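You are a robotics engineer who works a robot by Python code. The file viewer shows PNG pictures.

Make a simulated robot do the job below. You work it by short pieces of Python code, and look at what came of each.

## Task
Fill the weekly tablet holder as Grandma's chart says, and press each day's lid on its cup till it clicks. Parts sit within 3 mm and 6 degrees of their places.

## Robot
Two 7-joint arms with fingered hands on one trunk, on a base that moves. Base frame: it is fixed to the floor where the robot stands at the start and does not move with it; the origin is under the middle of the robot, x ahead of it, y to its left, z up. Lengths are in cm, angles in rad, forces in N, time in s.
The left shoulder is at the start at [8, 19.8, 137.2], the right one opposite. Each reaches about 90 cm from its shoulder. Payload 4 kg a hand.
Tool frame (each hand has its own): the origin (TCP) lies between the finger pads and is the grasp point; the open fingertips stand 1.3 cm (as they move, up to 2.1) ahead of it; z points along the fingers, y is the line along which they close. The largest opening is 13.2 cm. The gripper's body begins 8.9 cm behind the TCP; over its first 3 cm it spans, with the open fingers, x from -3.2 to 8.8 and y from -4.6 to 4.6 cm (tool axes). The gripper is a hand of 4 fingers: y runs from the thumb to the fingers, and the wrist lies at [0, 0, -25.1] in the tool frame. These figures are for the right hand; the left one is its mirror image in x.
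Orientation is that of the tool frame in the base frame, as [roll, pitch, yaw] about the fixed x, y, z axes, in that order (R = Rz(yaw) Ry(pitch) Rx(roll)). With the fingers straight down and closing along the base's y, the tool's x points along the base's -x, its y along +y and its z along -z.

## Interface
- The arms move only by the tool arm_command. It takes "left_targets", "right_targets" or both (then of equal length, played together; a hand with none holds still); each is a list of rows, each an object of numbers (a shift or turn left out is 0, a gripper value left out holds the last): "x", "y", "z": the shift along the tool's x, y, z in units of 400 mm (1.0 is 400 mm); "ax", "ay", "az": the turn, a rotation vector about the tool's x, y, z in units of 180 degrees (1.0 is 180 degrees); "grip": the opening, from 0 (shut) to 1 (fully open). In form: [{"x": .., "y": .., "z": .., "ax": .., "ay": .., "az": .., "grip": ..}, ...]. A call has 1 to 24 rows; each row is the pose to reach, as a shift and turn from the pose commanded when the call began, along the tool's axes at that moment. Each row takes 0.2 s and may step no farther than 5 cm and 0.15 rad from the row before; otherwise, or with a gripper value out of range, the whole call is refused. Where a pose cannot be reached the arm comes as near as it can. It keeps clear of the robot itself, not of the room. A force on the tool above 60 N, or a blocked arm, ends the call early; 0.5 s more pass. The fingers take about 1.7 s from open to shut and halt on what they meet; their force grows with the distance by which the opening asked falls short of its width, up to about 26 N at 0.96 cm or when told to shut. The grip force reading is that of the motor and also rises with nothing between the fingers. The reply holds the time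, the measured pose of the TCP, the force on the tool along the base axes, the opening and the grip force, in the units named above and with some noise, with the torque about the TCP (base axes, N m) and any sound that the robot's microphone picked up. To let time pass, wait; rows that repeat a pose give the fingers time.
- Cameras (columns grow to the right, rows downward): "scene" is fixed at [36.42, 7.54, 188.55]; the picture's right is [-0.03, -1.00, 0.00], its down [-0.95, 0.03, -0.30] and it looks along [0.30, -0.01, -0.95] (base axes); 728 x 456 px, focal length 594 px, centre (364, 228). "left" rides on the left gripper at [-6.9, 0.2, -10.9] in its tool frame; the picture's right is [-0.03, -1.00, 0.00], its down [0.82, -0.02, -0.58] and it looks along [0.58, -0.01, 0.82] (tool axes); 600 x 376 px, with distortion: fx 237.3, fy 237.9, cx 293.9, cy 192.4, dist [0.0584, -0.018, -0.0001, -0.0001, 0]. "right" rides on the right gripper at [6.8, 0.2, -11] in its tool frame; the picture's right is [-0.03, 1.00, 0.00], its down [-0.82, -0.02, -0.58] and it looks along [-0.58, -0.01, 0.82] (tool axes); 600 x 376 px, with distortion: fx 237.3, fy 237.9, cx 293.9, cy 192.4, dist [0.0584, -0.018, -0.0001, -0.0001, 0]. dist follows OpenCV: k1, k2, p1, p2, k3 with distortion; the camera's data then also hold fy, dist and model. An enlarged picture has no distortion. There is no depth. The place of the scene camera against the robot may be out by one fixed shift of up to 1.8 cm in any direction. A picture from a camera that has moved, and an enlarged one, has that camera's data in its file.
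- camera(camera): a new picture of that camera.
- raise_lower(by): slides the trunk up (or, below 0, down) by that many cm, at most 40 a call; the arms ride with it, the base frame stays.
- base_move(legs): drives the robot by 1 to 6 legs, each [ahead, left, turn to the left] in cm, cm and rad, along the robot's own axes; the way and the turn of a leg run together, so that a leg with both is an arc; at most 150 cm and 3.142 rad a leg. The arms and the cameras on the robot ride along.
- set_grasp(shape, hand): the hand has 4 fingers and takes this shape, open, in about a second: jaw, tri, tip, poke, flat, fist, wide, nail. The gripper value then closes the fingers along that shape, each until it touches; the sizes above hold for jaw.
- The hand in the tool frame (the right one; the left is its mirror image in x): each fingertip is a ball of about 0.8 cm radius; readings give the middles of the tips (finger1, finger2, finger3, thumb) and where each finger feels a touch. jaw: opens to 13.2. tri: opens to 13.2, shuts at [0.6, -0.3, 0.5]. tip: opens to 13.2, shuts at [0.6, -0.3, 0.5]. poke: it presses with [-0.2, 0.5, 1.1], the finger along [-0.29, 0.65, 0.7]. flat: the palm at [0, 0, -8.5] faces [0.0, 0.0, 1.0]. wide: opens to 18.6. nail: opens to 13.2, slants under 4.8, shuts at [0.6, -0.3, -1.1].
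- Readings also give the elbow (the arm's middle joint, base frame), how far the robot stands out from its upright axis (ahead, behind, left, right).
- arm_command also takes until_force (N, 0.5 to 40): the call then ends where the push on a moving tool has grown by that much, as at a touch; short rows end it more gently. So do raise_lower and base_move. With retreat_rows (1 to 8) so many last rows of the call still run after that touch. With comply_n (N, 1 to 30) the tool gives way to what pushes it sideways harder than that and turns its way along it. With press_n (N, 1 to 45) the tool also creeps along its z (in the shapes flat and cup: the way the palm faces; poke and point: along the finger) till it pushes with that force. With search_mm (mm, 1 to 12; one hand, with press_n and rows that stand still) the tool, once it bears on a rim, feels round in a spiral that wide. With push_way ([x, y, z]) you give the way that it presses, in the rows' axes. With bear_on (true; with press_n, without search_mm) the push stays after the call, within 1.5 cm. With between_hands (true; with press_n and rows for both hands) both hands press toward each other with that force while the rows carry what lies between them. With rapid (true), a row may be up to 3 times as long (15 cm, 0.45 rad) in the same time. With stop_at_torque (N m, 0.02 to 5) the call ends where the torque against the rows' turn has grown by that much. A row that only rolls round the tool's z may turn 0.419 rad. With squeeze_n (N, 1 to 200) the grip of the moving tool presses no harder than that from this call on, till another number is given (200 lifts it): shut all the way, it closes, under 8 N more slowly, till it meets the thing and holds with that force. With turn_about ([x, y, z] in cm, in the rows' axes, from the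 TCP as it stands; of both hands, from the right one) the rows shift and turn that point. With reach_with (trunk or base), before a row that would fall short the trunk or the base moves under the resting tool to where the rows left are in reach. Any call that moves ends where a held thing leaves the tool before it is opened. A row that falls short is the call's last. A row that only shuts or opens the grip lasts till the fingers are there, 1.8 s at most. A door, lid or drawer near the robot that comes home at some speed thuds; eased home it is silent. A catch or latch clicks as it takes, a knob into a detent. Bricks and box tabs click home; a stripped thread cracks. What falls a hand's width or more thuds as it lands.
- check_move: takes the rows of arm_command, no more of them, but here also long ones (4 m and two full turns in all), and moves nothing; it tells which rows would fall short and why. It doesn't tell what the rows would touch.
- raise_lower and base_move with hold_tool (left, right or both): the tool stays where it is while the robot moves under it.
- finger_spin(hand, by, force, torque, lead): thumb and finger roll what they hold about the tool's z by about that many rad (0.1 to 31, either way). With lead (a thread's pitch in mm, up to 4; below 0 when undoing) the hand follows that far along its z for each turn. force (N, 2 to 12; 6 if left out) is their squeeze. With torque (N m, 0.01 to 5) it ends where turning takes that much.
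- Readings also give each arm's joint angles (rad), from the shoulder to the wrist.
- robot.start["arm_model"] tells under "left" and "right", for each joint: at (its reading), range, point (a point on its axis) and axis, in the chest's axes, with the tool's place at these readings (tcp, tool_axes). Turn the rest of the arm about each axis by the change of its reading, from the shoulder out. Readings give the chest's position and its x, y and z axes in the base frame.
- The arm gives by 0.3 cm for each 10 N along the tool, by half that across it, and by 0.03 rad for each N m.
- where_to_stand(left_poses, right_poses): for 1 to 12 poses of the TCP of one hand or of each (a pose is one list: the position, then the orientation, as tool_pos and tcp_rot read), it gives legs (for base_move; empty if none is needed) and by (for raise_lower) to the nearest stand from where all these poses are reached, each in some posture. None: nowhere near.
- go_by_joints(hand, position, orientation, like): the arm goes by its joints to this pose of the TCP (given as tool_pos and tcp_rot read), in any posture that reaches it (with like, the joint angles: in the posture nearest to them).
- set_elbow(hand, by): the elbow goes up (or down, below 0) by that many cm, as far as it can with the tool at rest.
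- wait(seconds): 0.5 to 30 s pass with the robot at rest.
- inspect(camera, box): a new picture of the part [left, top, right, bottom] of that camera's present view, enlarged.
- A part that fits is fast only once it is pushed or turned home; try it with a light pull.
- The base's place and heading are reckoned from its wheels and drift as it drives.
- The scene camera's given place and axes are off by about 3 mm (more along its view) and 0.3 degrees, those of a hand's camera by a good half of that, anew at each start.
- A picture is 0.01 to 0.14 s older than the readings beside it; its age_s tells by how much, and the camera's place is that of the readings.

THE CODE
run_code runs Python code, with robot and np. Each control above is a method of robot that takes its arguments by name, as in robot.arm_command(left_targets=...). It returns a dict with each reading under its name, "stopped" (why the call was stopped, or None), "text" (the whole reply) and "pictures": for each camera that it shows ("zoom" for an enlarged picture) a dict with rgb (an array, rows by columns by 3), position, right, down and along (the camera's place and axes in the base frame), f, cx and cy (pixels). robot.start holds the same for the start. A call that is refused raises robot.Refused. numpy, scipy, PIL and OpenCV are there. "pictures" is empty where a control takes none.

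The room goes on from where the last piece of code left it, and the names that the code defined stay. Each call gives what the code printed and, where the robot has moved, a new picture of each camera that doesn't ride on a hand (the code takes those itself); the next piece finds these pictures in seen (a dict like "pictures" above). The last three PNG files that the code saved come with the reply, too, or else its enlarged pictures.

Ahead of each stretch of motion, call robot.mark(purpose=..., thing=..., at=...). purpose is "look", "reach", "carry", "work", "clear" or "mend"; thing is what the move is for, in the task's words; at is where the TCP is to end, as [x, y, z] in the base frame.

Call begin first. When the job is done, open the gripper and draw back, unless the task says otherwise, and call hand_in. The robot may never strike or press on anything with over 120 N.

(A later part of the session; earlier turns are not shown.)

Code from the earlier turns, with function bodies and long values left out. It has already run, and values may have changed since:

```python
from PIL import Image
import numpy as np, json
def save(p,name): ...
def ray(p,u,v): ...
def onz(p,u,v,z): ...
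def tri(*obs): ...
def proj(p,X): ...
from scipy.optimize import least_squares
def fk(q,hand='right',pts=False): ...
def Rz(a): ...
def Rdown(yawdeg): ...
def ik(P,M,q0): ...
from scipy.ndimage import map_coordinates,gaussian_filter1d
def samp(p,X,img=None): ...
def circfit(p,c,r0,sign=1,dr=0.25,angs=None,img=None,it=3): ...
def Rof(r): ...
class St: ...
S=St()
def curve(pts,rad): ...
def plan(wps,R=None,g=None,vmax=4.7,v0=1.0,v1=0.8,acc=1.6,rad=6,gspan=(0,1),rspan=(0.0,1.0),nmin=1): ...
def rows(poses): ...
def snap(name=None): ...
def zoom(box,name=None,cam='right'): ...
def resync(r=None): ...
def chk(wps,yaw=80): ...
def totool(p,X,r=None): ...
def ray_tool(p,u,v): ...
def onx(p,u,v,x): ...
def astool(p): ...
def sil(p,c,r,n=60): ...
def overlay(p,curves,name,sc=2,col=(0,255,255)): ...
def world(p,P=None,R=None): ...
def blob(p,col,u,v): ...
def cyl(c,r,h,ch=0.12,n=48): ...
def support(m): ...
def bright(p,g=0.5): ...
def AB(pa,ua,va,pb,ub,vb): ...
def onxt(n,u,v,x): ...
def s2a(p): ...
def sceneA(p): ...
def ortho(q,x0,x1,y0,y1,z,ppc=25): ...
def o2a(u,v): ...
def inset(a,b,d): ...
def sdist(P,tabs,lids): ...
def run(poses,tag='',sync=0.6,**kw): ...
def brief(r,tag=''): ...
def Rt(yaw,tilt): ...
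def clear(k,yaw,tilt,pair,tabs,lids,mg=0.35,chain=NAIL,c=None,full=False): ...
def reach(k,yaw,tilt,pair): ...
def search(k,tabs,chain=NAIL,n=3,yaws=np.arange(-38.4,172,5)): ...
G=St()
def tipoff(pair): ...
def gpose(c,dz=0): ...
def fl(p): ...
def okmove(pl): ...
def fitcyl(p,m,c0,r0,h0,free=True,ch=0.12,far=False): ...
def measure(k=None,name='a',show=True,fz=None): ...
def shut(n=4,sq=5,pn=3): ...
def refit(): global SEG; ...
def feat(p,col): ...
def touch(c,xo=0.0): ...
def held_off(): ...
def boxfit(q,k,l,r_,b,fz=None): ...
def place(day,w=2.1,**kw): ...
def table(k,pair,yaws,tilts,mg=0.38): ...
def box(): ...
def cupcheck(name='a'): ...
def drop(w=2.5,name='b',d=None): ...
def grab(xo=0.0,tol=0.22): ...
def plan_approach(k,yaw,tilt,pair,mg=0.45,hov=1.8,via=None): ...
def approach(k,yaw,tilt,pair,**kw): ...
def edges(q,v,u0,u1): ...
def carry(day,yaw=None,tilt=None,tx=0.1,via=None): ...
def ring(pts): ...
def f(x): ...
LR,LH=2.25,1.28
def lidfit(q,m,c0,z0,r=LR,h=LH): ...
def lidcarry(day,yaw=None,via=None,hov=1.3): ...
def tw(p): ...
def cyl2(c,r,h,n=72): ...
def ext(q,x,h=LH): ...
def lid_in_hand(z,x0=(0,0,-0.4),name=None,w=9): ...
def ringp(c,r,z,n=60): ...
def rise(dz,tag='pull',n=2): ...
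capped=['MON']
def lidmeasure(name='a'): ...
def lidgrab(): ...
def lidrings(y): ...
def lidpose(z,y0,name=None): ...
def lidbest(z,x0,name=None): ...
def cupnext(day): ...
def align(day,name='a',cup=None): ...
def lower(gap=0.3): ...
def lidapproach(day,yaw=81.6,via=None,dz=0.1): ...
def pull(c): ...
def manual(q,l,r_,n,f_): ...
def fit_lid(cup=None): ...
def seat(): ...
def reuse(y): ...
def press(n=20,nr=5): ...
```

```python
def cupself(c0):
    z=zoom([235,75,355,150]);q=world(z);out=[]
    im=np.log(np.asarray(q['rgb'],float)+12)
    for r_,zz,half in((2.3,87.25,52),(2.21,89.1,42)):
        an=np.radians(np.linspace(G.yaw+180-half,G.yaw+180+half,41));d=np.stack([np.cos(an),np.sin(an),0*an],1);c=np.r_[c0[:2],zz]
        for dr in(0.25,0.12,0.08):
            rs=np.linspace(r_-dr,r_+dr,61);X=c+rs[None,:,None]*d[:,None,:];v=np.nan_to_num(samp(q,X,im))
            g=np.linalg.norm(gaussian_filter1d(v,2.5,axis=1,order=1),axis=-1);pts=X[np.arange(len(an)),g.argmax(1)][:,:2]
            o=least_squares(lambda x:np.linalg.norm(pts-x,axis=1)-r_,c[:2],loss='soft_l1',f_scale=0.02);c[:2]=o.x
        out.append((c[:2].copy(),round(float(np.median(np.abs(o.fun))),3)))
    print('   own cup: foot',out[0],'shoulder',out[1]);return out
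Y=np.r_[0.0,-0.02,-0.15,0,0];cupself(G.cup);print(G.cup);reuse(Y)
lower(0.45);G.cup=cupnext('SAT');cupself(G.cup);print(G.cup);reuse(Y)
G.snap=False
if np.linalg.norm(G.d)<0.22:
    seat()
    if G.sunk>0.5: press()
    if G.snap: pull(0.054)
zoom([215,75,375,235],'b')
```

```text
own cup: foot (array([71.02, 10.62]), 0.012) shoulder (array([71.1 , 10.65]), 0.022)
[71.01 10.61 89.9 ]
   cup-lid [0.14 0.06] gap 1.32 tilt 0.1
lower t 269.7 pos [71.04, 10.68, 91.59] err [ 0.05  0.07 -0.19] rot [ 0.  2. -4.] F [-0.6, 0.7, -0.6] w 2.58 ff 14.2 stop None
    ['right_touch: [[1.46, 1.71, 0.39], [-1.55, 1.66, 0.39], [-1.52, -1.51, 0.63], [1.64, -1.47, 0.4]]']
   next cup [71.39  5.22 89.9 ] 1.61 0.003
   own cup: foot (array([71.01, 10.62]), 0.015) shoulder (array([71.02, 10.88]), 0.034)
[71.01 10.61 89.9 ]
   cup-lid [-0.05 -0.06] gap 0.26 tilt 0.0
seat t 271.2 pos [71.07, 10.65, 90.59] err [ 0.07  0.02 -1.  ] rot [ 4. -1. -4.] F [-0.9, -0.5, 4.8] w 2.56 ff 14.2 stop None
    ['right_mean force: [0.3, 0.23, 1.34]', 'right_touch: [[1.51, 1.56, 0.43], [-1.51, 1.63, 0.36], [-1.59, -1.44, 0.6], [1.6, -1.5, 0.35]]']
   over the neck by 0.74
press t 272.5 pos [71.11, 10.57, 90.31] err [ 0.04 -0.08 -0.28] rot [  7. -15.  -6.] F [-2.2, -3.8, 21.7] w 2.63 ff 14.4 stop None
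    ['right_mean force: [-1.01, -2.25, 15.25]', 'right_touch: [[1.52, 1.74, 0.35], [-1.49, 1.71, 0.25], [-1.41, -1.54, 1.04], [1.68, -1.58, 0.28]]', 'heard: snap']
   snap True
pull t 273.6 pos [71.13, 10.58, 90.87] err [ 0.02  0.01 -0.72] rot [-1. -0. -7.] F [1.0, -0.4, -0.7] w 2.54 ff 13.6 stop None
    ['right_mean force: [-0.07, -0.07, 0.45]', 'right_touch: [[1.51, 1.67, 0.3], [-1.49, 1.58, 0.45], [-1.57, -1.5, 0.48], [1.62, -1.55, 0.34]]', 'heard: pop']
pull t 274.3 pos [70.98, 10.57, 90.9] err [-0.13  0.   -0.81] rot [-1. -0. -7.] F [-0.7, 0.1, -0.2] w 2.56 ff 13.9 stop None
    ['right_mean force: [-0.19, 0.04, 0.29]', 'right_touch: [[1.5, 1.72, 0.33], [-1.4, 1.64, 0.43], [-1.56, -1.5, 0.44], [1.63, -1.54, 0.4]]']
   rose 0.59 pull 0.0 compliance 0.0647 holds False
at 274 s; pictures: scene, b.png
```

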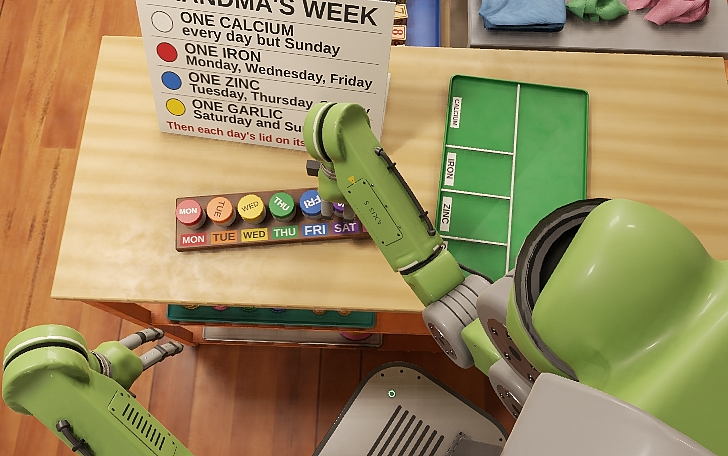

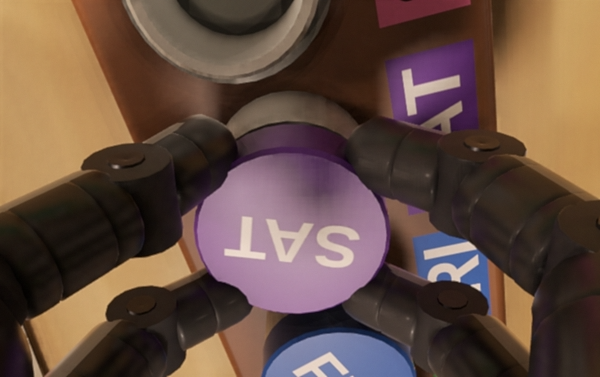

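```python
robot.mark(purpose='mend',thing='lift the SAT lid clear to press it home again',at=fl(np.array(S.last['right_tool_pos'])+[0,0,1.0]))
S.p=np.array(S.last['right_tool_pos'],float);p=S.p.copy()
r=run([(p+[0,0,dz],S.R.copy(),None) for dz in(0.4,0.8,1.05)],'clear',sync=1.0)
align('SAT');cupself(G.cup)
```

```text
clear t 275.4 pos [71.01, 10.56, 92.03] err [ 0.03 -0.01  0.08] rot [-1. -0. -7.] F [-0.3, -0.8, 0.1] w 2.56 ff 13.8 stop None
    ['right_touch: [[1.51, 1.73, 0.31], [-1.47, 1.59, 0.39], [-1.62, -1.52, 0.53], [1.54, -1.53, 0.45]]']
   pose [-0.05  0.    0.09] tilt deg [2.07 1.44] res 0.32
   next cup [71.45  5.23 89.9 ] 1.623 0.006
   cup-lid [0.12 0.14] gap 0.94 lid tilt in the world 2.5
   own cup: foot (array([71.05, 10.66]), 0.013) shoulder (array([71.34, 10.79]), 0.033)
at 275 s; pictures: scene, a.png
```

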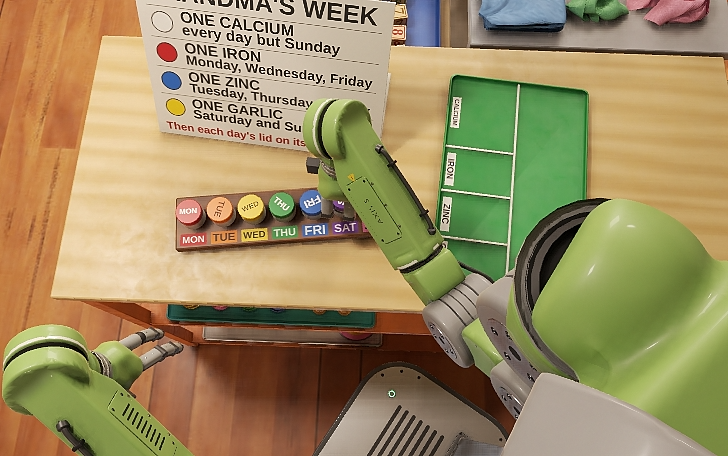

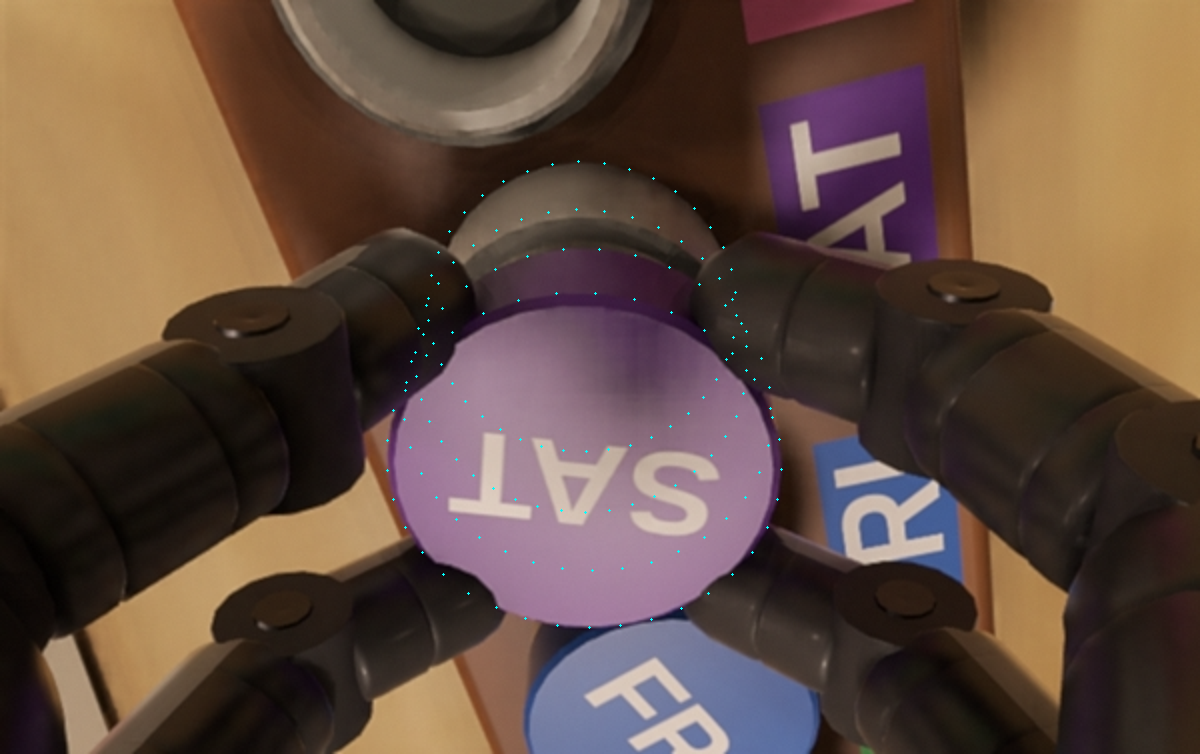

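```python
Y=G.y.copy();lower(0.45);G.cup=cupnext('SAT');cupself(G.cup);reuse(Y)
G.snap=False
if np.linalg.norm(G.d)<0.22:
    seat()
    if G.sunk>0.5: press()
    if G.snap:
        robot.mark(purpose='work',thing='try the SAT lid with a light pull',at=fl(S.p+[0,0,0.3]))
        F0=S.last['right_wrist_force'][2];d0=F0*0.04;r=rise(d0,n=3);print('F0',F0,'d0',d0)
zoom([215,75,375,235],'b')
```

```text
lower t 276.3 pos [71.07, 10.68, 91.34] err [-0.01  0.01 -0.2 ] rot [ 1. -4.  2.] F [0.5, -0.5, -0.3] w 2.56 ff 13.9 stop None
    ['right_touch: [[1.47, 1.73, 0.29], [-1.53, 1.52, 0.41], [-1.59, -1.49, 0.51], [1.61, -1.54, 0.44]]']
   next cup [71.36  5.15 89.9 ] 1.593 0.004
   own cup: foot (array([70.98, 10.54]), 0.016) shoulder (array([71.19, 10.75]), 0.022)
   cup-lid [-0.08 -0.08] gap 0.25 tilt 0.1
seat t 277.5 pos [71.17, 10.74, 90.44] err [ 0.16  0.13 -0.9 ] rot [ 2. -3.  2.] F [-0.4, 0.2, 3.6] w 2.58 ff 14.0 stop None
    ['right_mean force: [0.13, -0.51, 0.18]', 'right_touch: [[1.53, 1.69, 0.31], [-1.53, 1.57, 0.28], [-1.46, -1.42, 0.52], [1.63, -1.47, 0.37]]']
   over the neck by 0.65
press t 279.0 pos [71.12, 10.55, 90.35] err [-0.05 -0.19 -0.09] rot [ 5. -9.  1.] F [-2.1, -3.2, 19.9] w 2.61 ff 14.2 stop None
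    ['right_mean force: [-1.38, -3.37, 15.51]', 'right_touch: [[1.66, 1.72, 0.36], [-1.44, 1.56, 0.35], [-1.47, -1.45, 0.77], [1.58, -1.51, 0.43]]', 'heard: snap']
   snap True
pull t 280.0 pos [71.0, 10.49, 90.43] err [-0.12 -0.06 -0.72] rot [-0.  1.  1.] F [0.0, -2.6, 4.6] w 2.55 ff 13.9 stop None
    ['right_mean force: [-1.01, -2.75, 4.95]', 'right_touch: [[1.49, 1.72, 0.3], [-1.48, 1.63, 0.32], [-1.42, -1.42, 0.83], [1.62, -1.56, 0.32]]']
F0 19.9 d0 0.7959999999999999
at 280 s; pictures: scene, b.png
```

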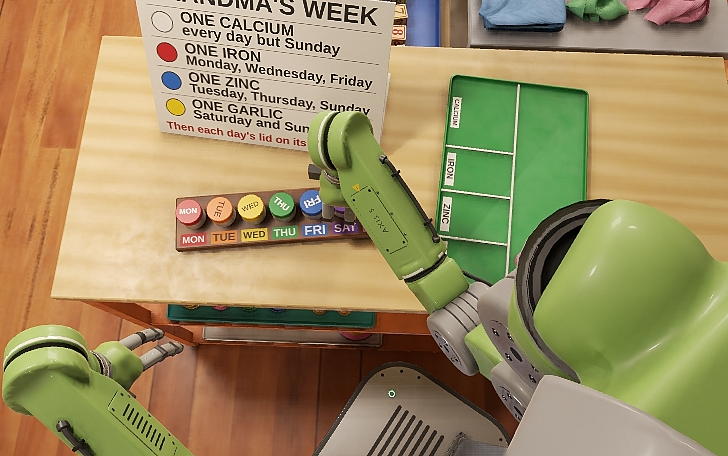

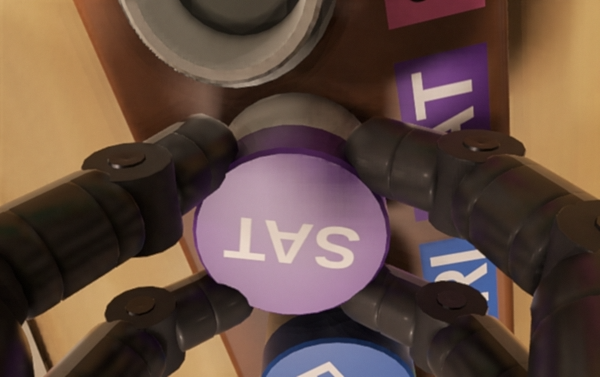

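```python
r=rise(0.39,n=2);zoom([215,75,375,235],'b')
```

```text
pull t 280.9 pos [70.99, 10.61, 90.43] err [-0.13  0.06 -1.11] rot [1. 0. 2.] F [0.7, -0.6, 0.3] w 2.55 ff 14.1 stop None
    ['right_mean force: [-0.26, -0.35, 0.33]', 'right_touch: [[1.53, 1.6, 0.28], [-1.52, 1.58, 0.34], [-1.62, -1.51, 0.38], [1.59, -1.53, 0.45]]', 'heard: pop']
at 281 s; pictures: scene, b.png
```

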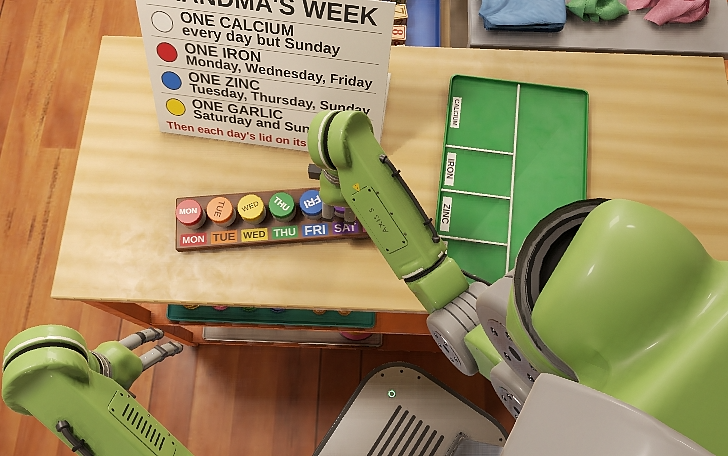

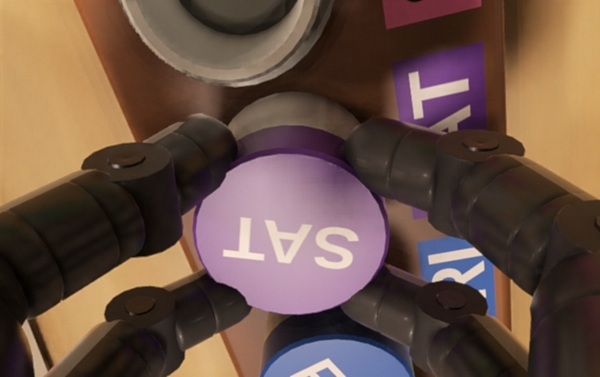

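```python
robot.mark(purpose='mend',thing='lift the SAT lid clear and set it on again',at=fl(np.array(S.last['right_tool_pos'])+[0,0,1.1]))
S.p=np.array(S.last['right_tool_pos'],float);p=S.p.copy()
r=run([(p+[0,0,dz],S.R.copy(),None) for dz in(0.5,1.0,1.3)],'clear',sync=1.0)
align('SAT');cupself(G.cup)
z=zoom([235,75,355,150]);Image.fromarray(bright(z,0.6)).resize((1200,750),Image.BICUBIC).save('b.png')
```

```text
clear t 281.9 pos [70.96, 10.56, 91.91] err [-0.03 -0.05  0.18] rot [1. 0. 2.] F [-0.1, 0.3, 0.0] w 2.55 ff 14.1 stop None
    ['right_touch: [[1.42, 1.6, 0.29], [-1.53, 1.65, 0.29], [-1.57, -1.5, 0.42], [1.66, -1.52, 0.37]]']
   pose [-0.03 -0.01  0.09] tilt deg [2.65 1.31] res 0.22
   next cup [71.35  5.09 89.9 ] 1.615 0.003
   cup-lid [ 0.01 -0.04] gap 0.82 lid tilt in the world 0.6
   own cup: foot (array([70.95, 10.51]), 0.012) shoulder (array([71.29, 10.64]), 0.023)
at 282 s; pictures: scene, a.png, b.png
```

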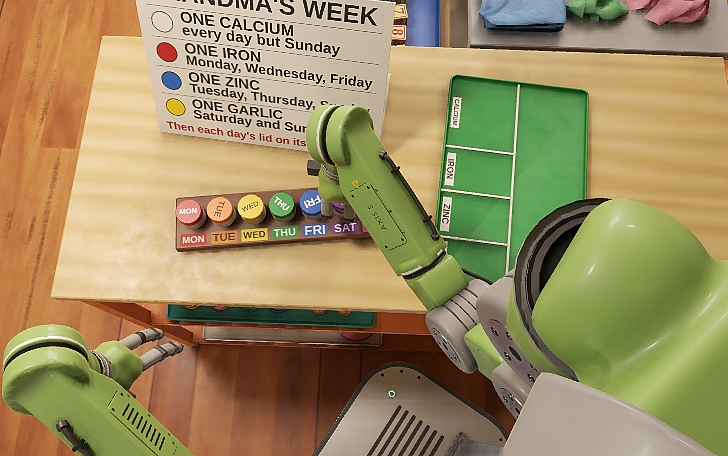

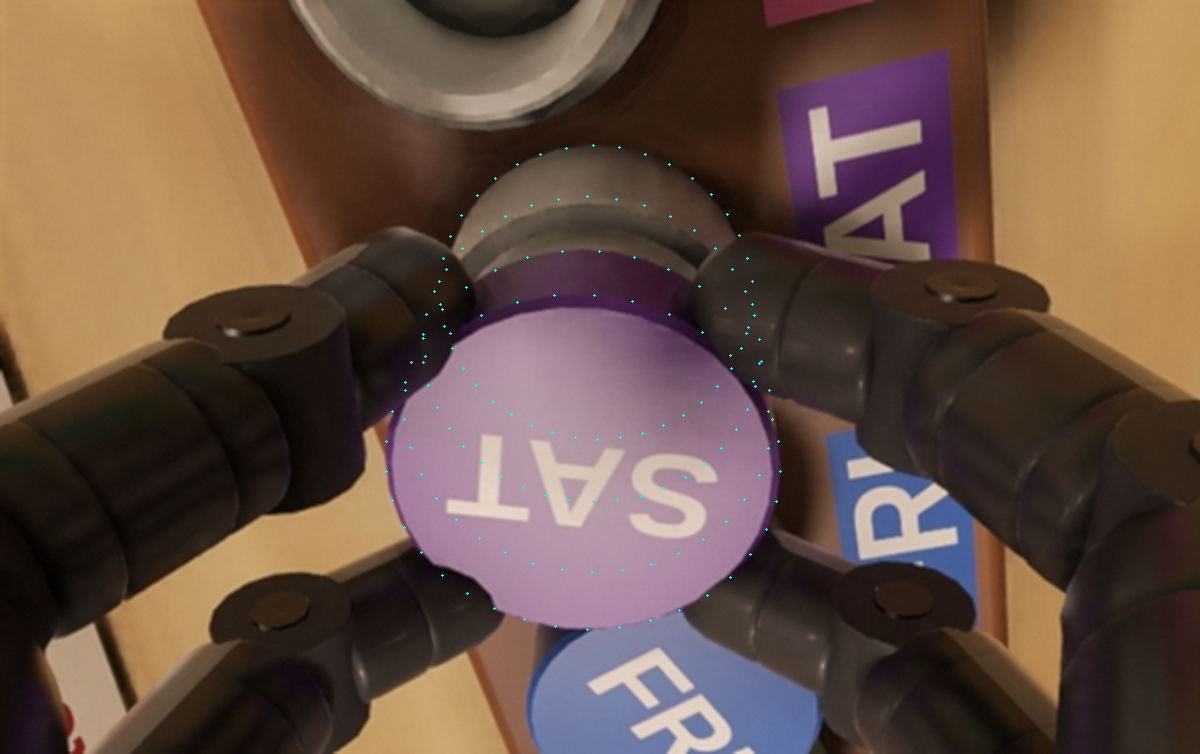

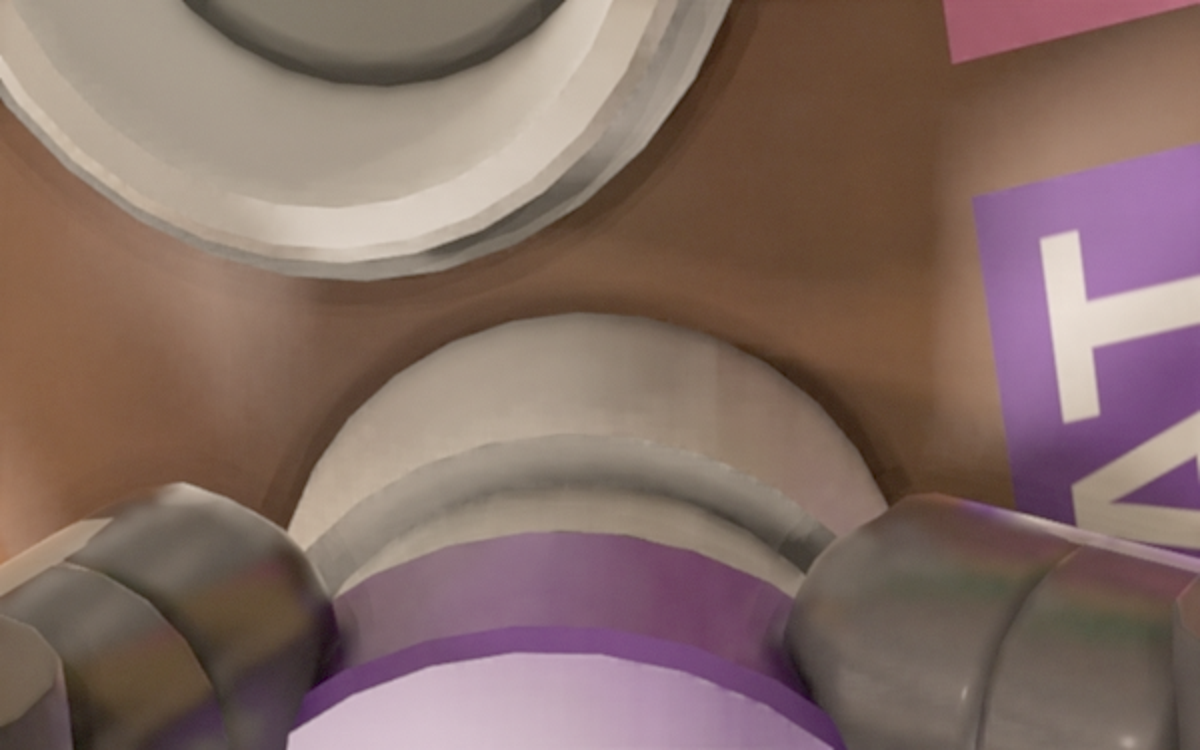

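```python
p=S.p+np.r_[G.d,0];pw=[float(v) for v in S.R.T@[0,0,-1]];z0=S.p[2]
r=run([(p-[0,0,d_],S.R.copy(),None) for d_ in(0.3,0.55,0.55,0.55,0.55)],'seat',press_n=5,push_way=pw);print('over the neck',z0-S.p[2]-G.gap)
robot.mark(purpose='mend',thing='grip the SAT lid higher',at=fl(S.p+[0,0,0.4]))
p=S.p.copy();G.R=Rdown(81.6)
r=run([(p,S.R.copy(),3.9/13.2)],'open',sync=0)
r=run([(p+[0,0,0.3],G.R,None),(p+[0,0,0.55],G.R,None)],'up',sync=1.0)
z=zoom([215,75,375,235]);x=lid_in_hand(z,(0,0,-0.35))[0];y=lidbest(z,x,'a');print(x)
```

```text
seat t 283.3 pos [71.23, 10.51, 91.16] err [ 0.26 -0.01 -0.2 ] rot [ 1.  3. -1.] F [-0.1, 0.4, 3.9] w 2.56 ff 14.5 stop None
    ['right_mean force: [-0.68, -2.4, 6.31]', 'right_touch: [[1.52, 1.67, 0.44], [-1.51, 1.58, 0.33], [-1.6, -1.47, 0.4], [1.73, -1.48, 0.44]]']
over the neck -0.07139601805776863
open t 285.6 pos [71.2, 10.68, 91.11] err [-0.03  0.17 -0.05] rot [-0.  1. -1.] F [0.3, -0.5, 0.5] w 4.02 ff 0.0 stop None
    ['right_mean force: [-0.23, -0.82, 0.64]']
up t 286.3 pos [71.18, 10.69, 91.37] err [-0.05  0.18 -0.34] rot [ 3. -2.  0.] F [-0.4, 0.1, -0.3] w 4.03 ff 0.1 stop None
   pose [ 0.06  0.03 -1.2 ] tilt deg [ 1.3  -3.74] res 0.53
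[ 0.24  0.06 -1.05]
at 286 s; pictures: scene, a.png
```

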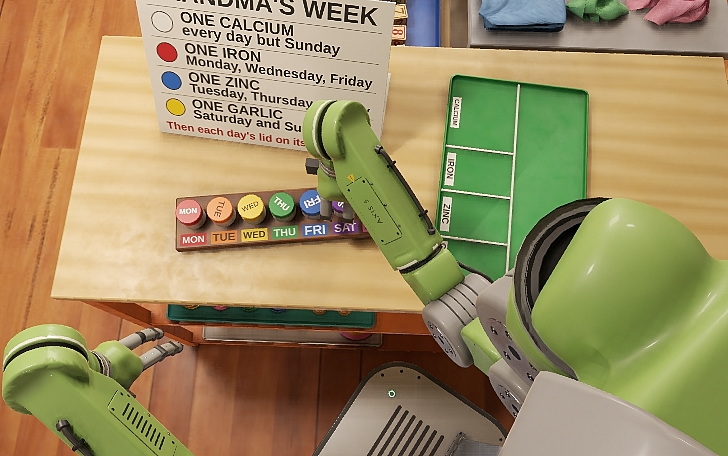

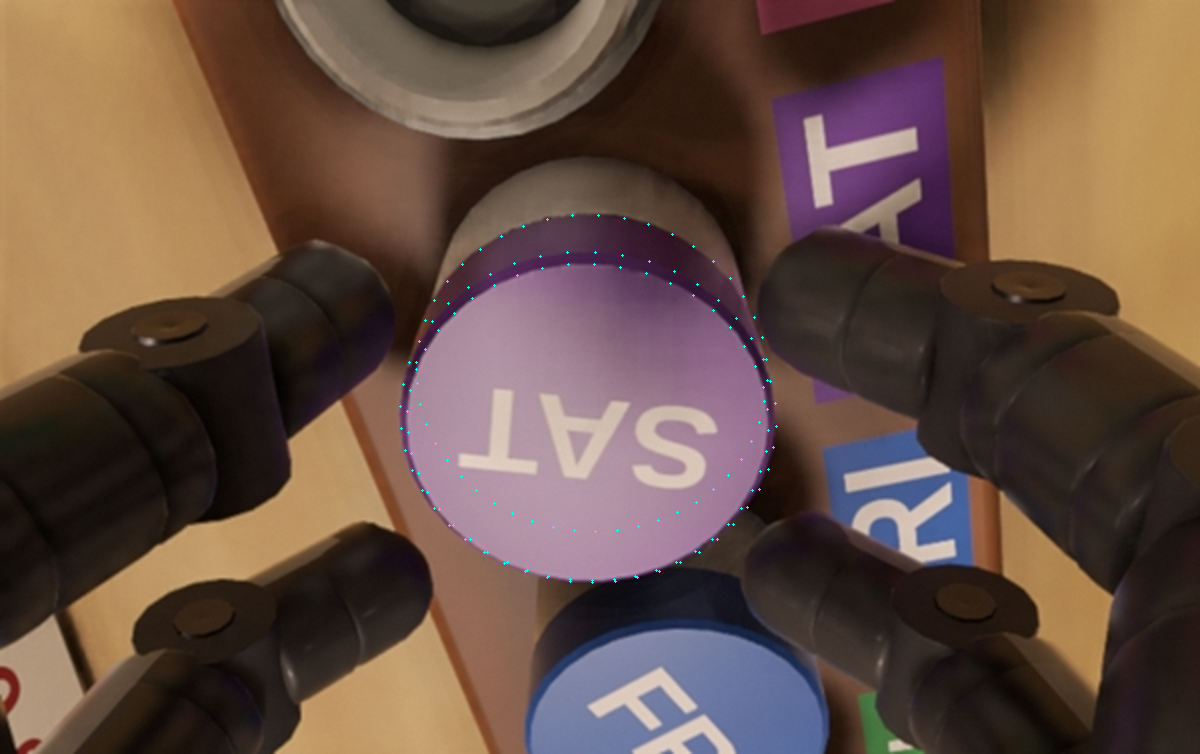

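```python
G.cup=cupnext('SAT');M=S.R@Rdown(0).T;ct=M.T@(G.cup-S.p);print('cup rim in tool frame',ct)
for t in(0,-0.03,-0.06):
    yy,e,gs=lidpose(z,np.r_[ct[0],ct[1],ct[2]+0.42,0,t]);print(yy[:3],np.degrees(yy[3:]),round(e,2),round(gs,4))
ring=lidrings(np.r_[ct[0],ct[1],ct[2]+0.45,0,0]);a=np.linspace(0,360,48)
overlay(tw(z),[ring(LR,LH,a),ring(LR,0.1,a),ring(LR-0.1,0,a)],'a',sc=2)
zoom([300,180,390,236],'b',cam='scene')
```

```text
next cup [71.48  5.15 89.9 ] 1.598 0.006
cup rim in tool frame [-0.16  0.07 -1.47]
[-0.16  0.07 -0.95] [ 1.63 -5.09] 0.51 0.0686
[-0.15  0.07 -0.95] [ 1.6  -5.05] 0.51 0.0687
[-0.15  0.07 -0.95] [ 1.78 -5.11] 0.48 0.0686
at 286 s; pictures: a.png, b.png
```

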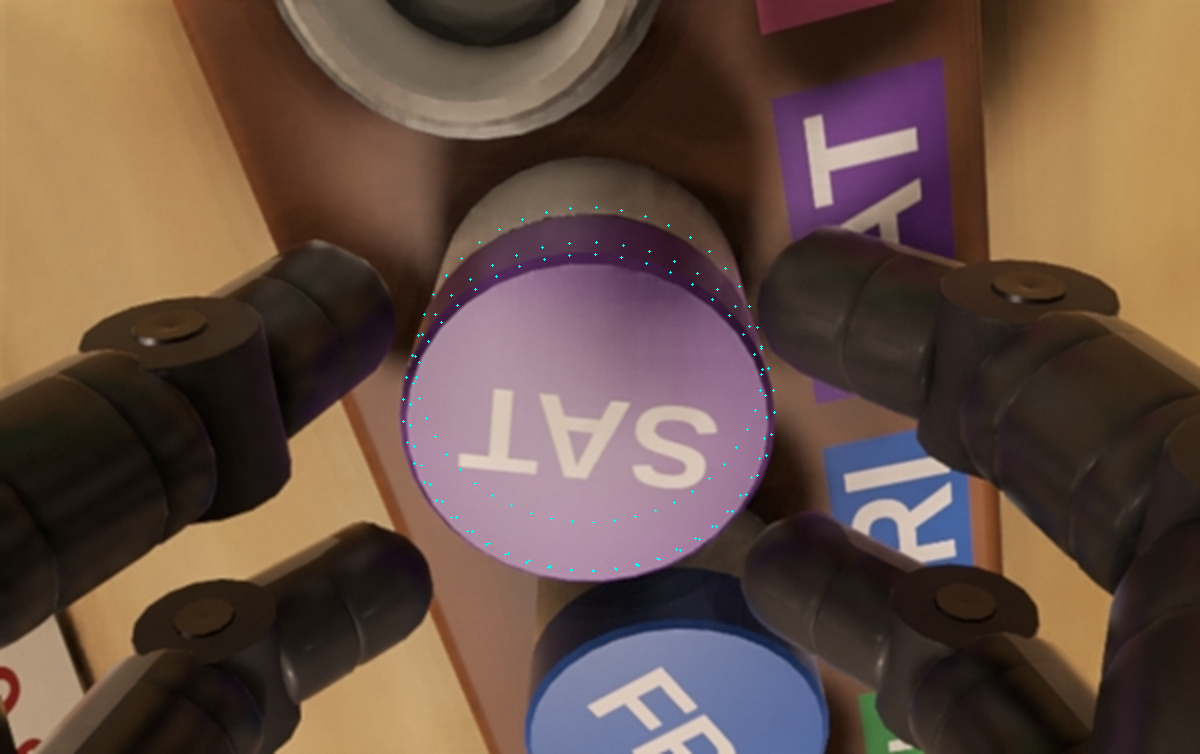

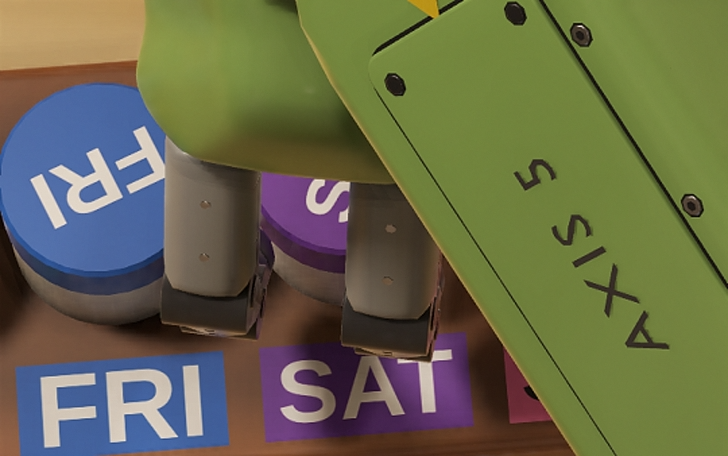

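```python
p=S.p+M@np.array([-0.08,0.05,0])
r=run([(p-[0,0,0.4],G.R,None),(p-[0,0,0.65],G.R,None),(p-[0,0,0.65],G.R,0.0),(p-[0,0,0.65],G.R,0.0)],'regrip',squeeze_n=14,sync=1.0);print(r['right_fingertips'])
z=zoom([215,75,375,235]);x=lid_in_hand(z,(0,0,-0.35))[0];y=lidbest(z,x,'a');print(x)
```

```text
regrip t 288.1 pos [70.9, 10.53, 90.8] err [-0.22 -0.09  0.08] rot [ 3.  2. -1.] F [-0.1, -0.1, -0.2] w 2.87 ff 13.6 stop None
    ['right_mean force: [-0.5, -0.12, 0.16]', 'right_touch: [[1.46, 1.56, 0.37], [-1.3, 1.63, 0.55], [-1.46, -1.7, 0.44], [1.51, -1.65, 0.54]]']
[[1.83, 1.92, 0.43], [-1.86, 1.84, 0.35], [-1.85, -2.1, 0.41], [1.94, -2.09, 0.41]]
   pose [ 0.25 -0.14 -0.57] tilt deg [ 0.89 -5.07] res 0.45
[ 0.1  -0.16 -0.28]
at 288 s; pictures: scene, a.png
```

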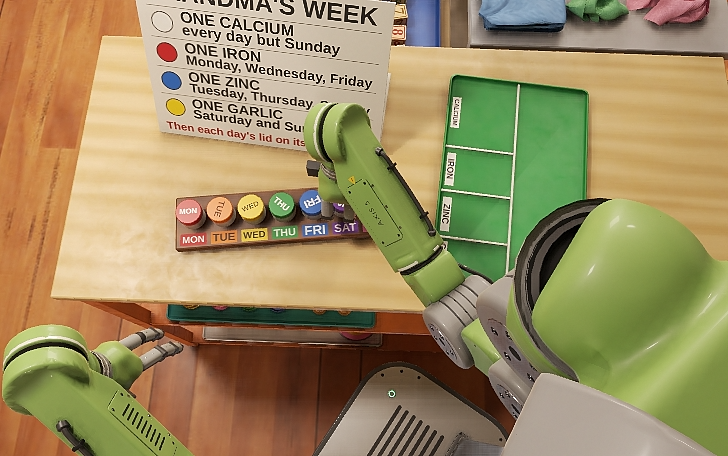

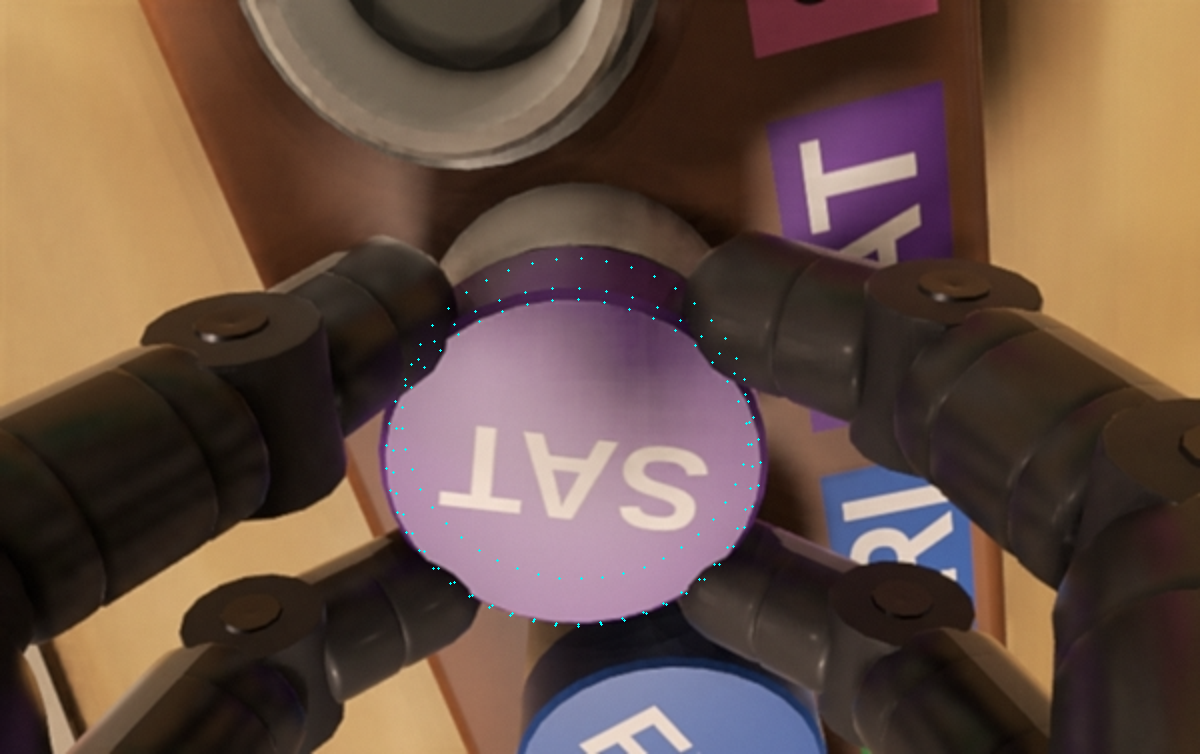

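```python
robot.mark(purpose='work',thing='press the SAT lid on its cup',at=fl(S.p-[0,0,0.4]))
G.snap=False;press(n=20,nr=6);print(S.last['right_fingertips'],S.last['right_torque']);zoom([215,75,375,235],'b')
```

```text
press t 289.5 pos [70.87, 10.68, 90.19] err [-0.03  0.15 -0.61] rot [ 5. -6. -5.] F [-4.3, -3.5, 19.3] w 2.94 ff 13.4 stop None
    ['right_mean force: [-3.12, -2.45, 15.15]', 'right_touch: [[1.57, 1.61, 0.24], [-1.5, 1.57, 0.31], [-1.49, -1.55, 0.19], [1.59, -1.74, 0.33]]', 'heard: snap']
   snap True
[[1.83, 1.92, 0.43], [-1.86, 1.84, 0.35], [-1.72, -1.97, 0.25], [1.87, -1.98, 0.39]] [-0.07, 0.02, -0.07]
at 290 s; pictures: scene, b.png
```

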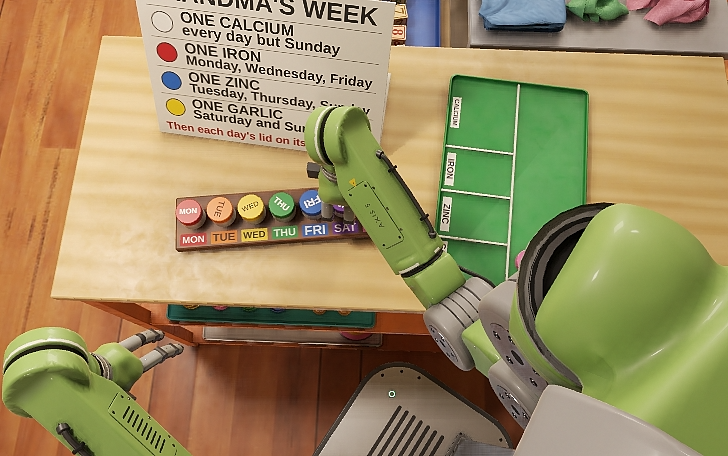

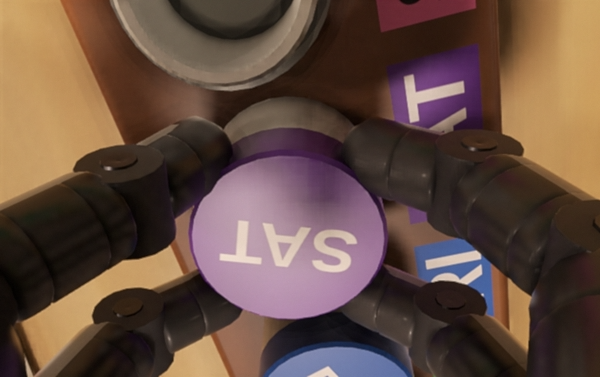

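```python
def pull(c,want=2.4):
    robot.mark(purpose='work',thing='try the %s lid with a light pull'%G.day,at=fl(S.p+[0,0,0.3]))
    F=S.last['right_wrist_force'][2];z0=S.p[2];dz=(F+want)*c
    r=rise(dz,n=3);f=r['right_wrist_force'][2]*0.6+0.4*r['right_mean force'][2];pop='pop' in str(r.get('heard'))
    if f>-1.6 and not pop:
        d2=min(0.35,(f+want+0.2)*dz/(F-f));r=rise(d2,n=1);dz+=d2;f=r['right_wrist_force'][2]*0.6+0.4*r['right_mean force'][2];pop='pop' in str(r.get('heard'))
    G.holds=f<-1.2 and not pop;print('   rose',round(r['right_tool_pos'][2]-z0,2),'pull',round(f,1),'holds',G.holds)
    if G.holds: capped.append(G.day)
pull(0.052);zoom([215,75,375,235],'b')
```

```text
pull t 291.1 pos [70.95, 10.53, 90.41] err [ 0.08 -0.15 -0.91] rot [4. 0. 1.] F [-0.1, 0.1, 0.1] w 2.88 ff 14.2 stop None
    ['right_mean force: [0.41, 0.77, -0.21]', 'right_touch: [[1.5, 1.64, 0.32], [-1.45, 1.6, 0.46], [-1.48, -1.67, 0.28], [1.68, -1.72, 0.26]]']
pull t 291.8 pos [71.09, 10.65, 90.65] err [ 0.22 -0.03 -0.82] rot [4. 0. 1.] F [0.3, 1.4, -0.4] w 2.87 ff 14.2 stop None
    ['right_mean force: [0.23, 1.28, -0.34]', 'right_touch: [[1.48, 1.55, 0.31], [-1.51, 1.61, 0.45], [-1.56, -1.66, 0.35], [1.65, -1.75, 0.3]]']
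   rose 0.46 pull -0.4 holds False
at 292 s; pictures: scene, b.png
```

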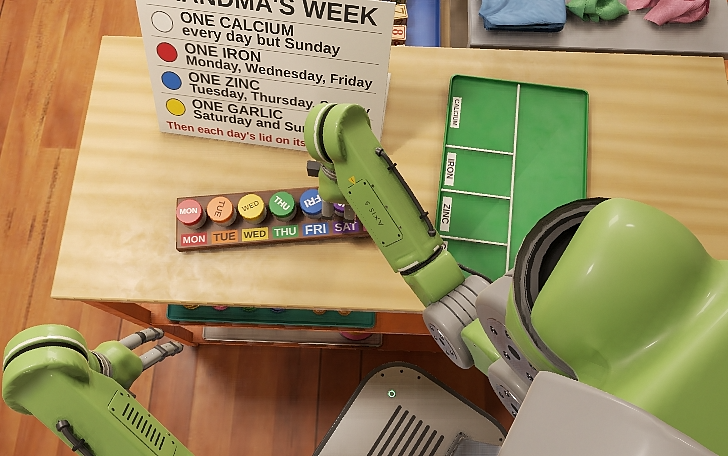

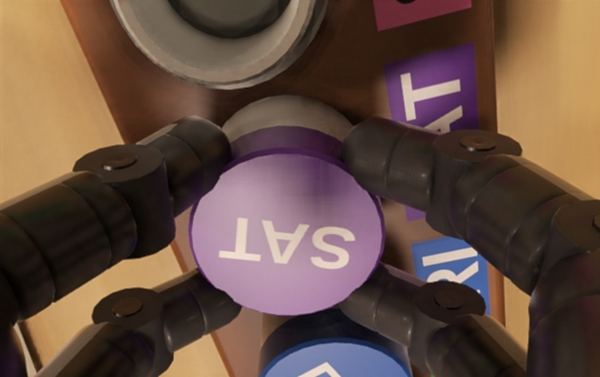

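```python
za=zoom([255,95,345,151]);r=rise(0.2,n=1);zb=zoom([255,95,345,151])
Image.fromarray(np.hstack([bright(za,0.6),bright(zb,0.6)])).save('b.png')
```

```text
pull t 293.2 pos [71.11, 10.62, 90.98] err [ 0.24 -0.06 -0.69] rot [4. 0. 1.] F [-0.1, 0.0, -0.3] w 2.87 ff 13.9 stop None
    ['right_mean force: [0.01, 0.19, 0.07]', 'right_touch: [[1.55, 1.67, 0.34], [-1.45, 1.49, 0.35], [-1.51, -1.64, 0.34], [1.59, -1.78, 0.42]]']
at 293 s; pictures: scene, b.png
```

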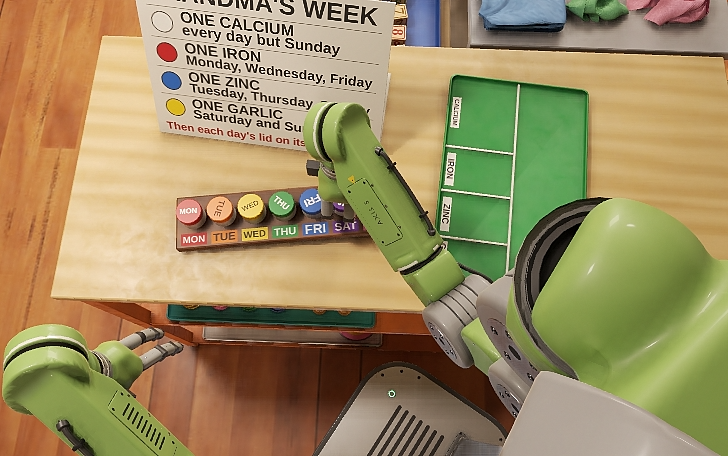

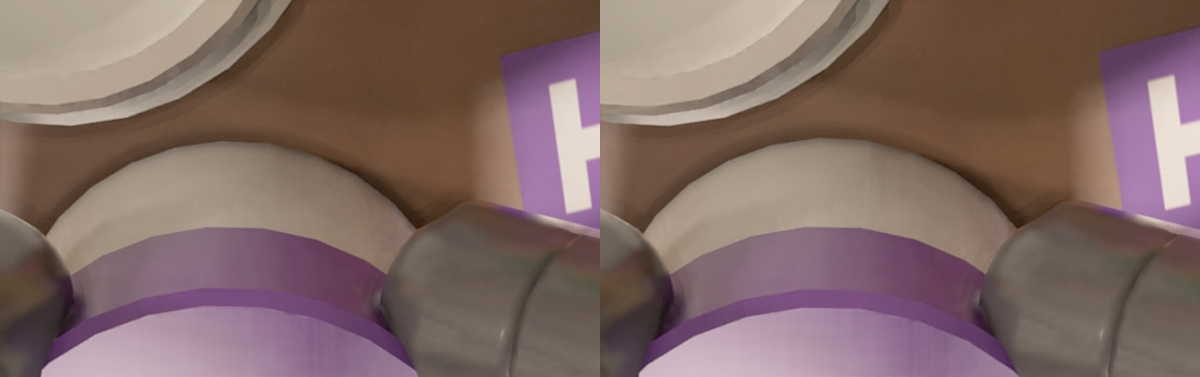

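```python
S.p=np.array(S.last['right_tool_pos'],float);p=S.p.copy();t=p+[-0.28,4.0,1.7]
robot.mark(purpose='mend',thing='lift the SAT lid clear and look into its cup',at=fl(t))
r=run(plan([p+[0,0,1.7],t],rad=1.0,v0=0.6,v1=0.6,acc=0.8),'aside',sync=1.0)
z=zoom([215,10,375,150]);Image.fromarray(bright(z,0.65)).resize((1200,754),Image.BICUBIC).save('a.png')
zoom([165,170,400,265],'b',cam='scene')
```

```text
aside t 295.3 pos [70.78, 14.52, 92.56] err [-0.05 -0.1  -0.12] rot [-4.  1. -1.] F [-0.4, -1.4, -4.0] w 2.83 ff 13.4 stop None
    ['right_touch: [[1.46, 1.54, 0.33], [-1.48, 1.49, 0.43], [-1.53, -1.71, 0.44], [1.65, -1.68, 0.39]]']
at 295 s; pictures: scene, a.png, b.png
```

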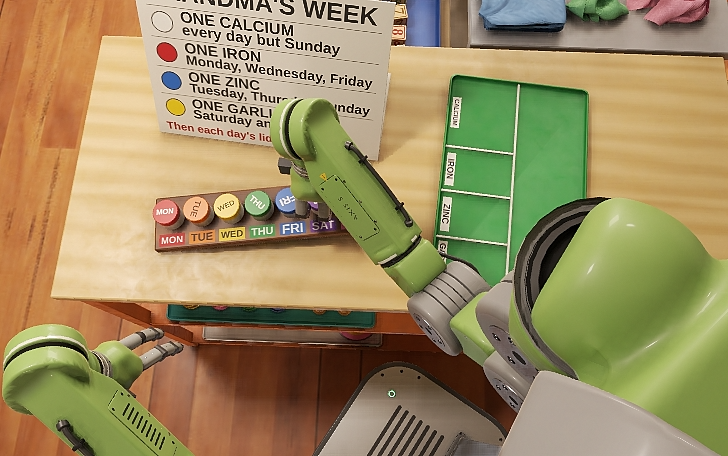

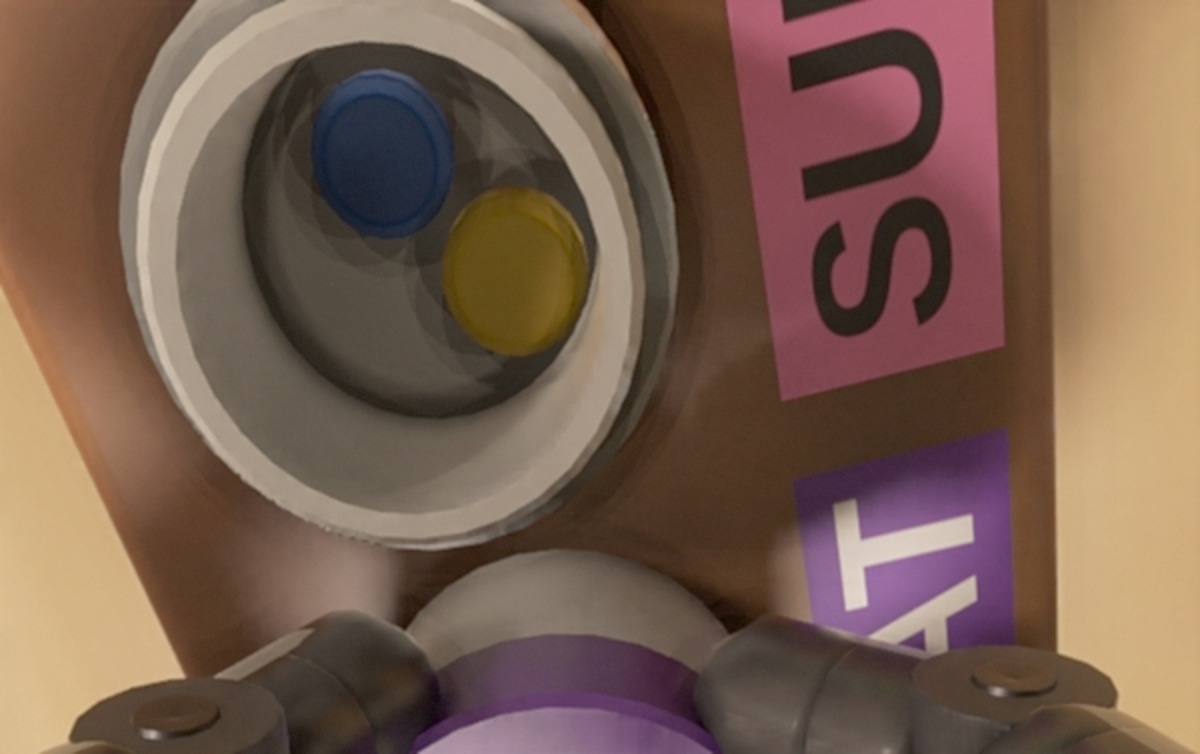

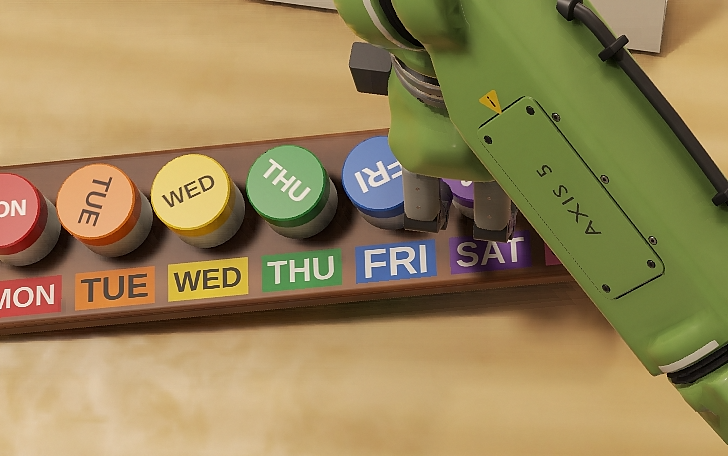

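```python
t=np.array([71.03,10.58,90.5])
robot.mark(purpose='mend',thing='set the holder back in its place',at=fl(t))
r=run(plan([t+[0,0,1.0],t],rad=0.8,v0=0.4,v1=0.2,acc=0.35,vmax=1.0)+[(t,S.R.copy(),None)],'back',sync=0)
zoom([165,170,400,265],'b',cam='scene');zoom([215,10,375,235],'a')
```

```text
back t 297.4 pos [70.94, 10.54, 90.56] err [-0.09 -0.04  0.06] rot [-2.  2. -0.] F [0.2, -1.4, -4.2] w 2.82 ff 13.9 stop None
    ['right_touch: [[1.47, 1.6, 0.36], [-1.55, 1.5, 0.29], [-1.44, -1.68, 0.31], [1.63, -1.74, 0.4]]']
at 297 s; pictures: scene, b.png, a.png
```

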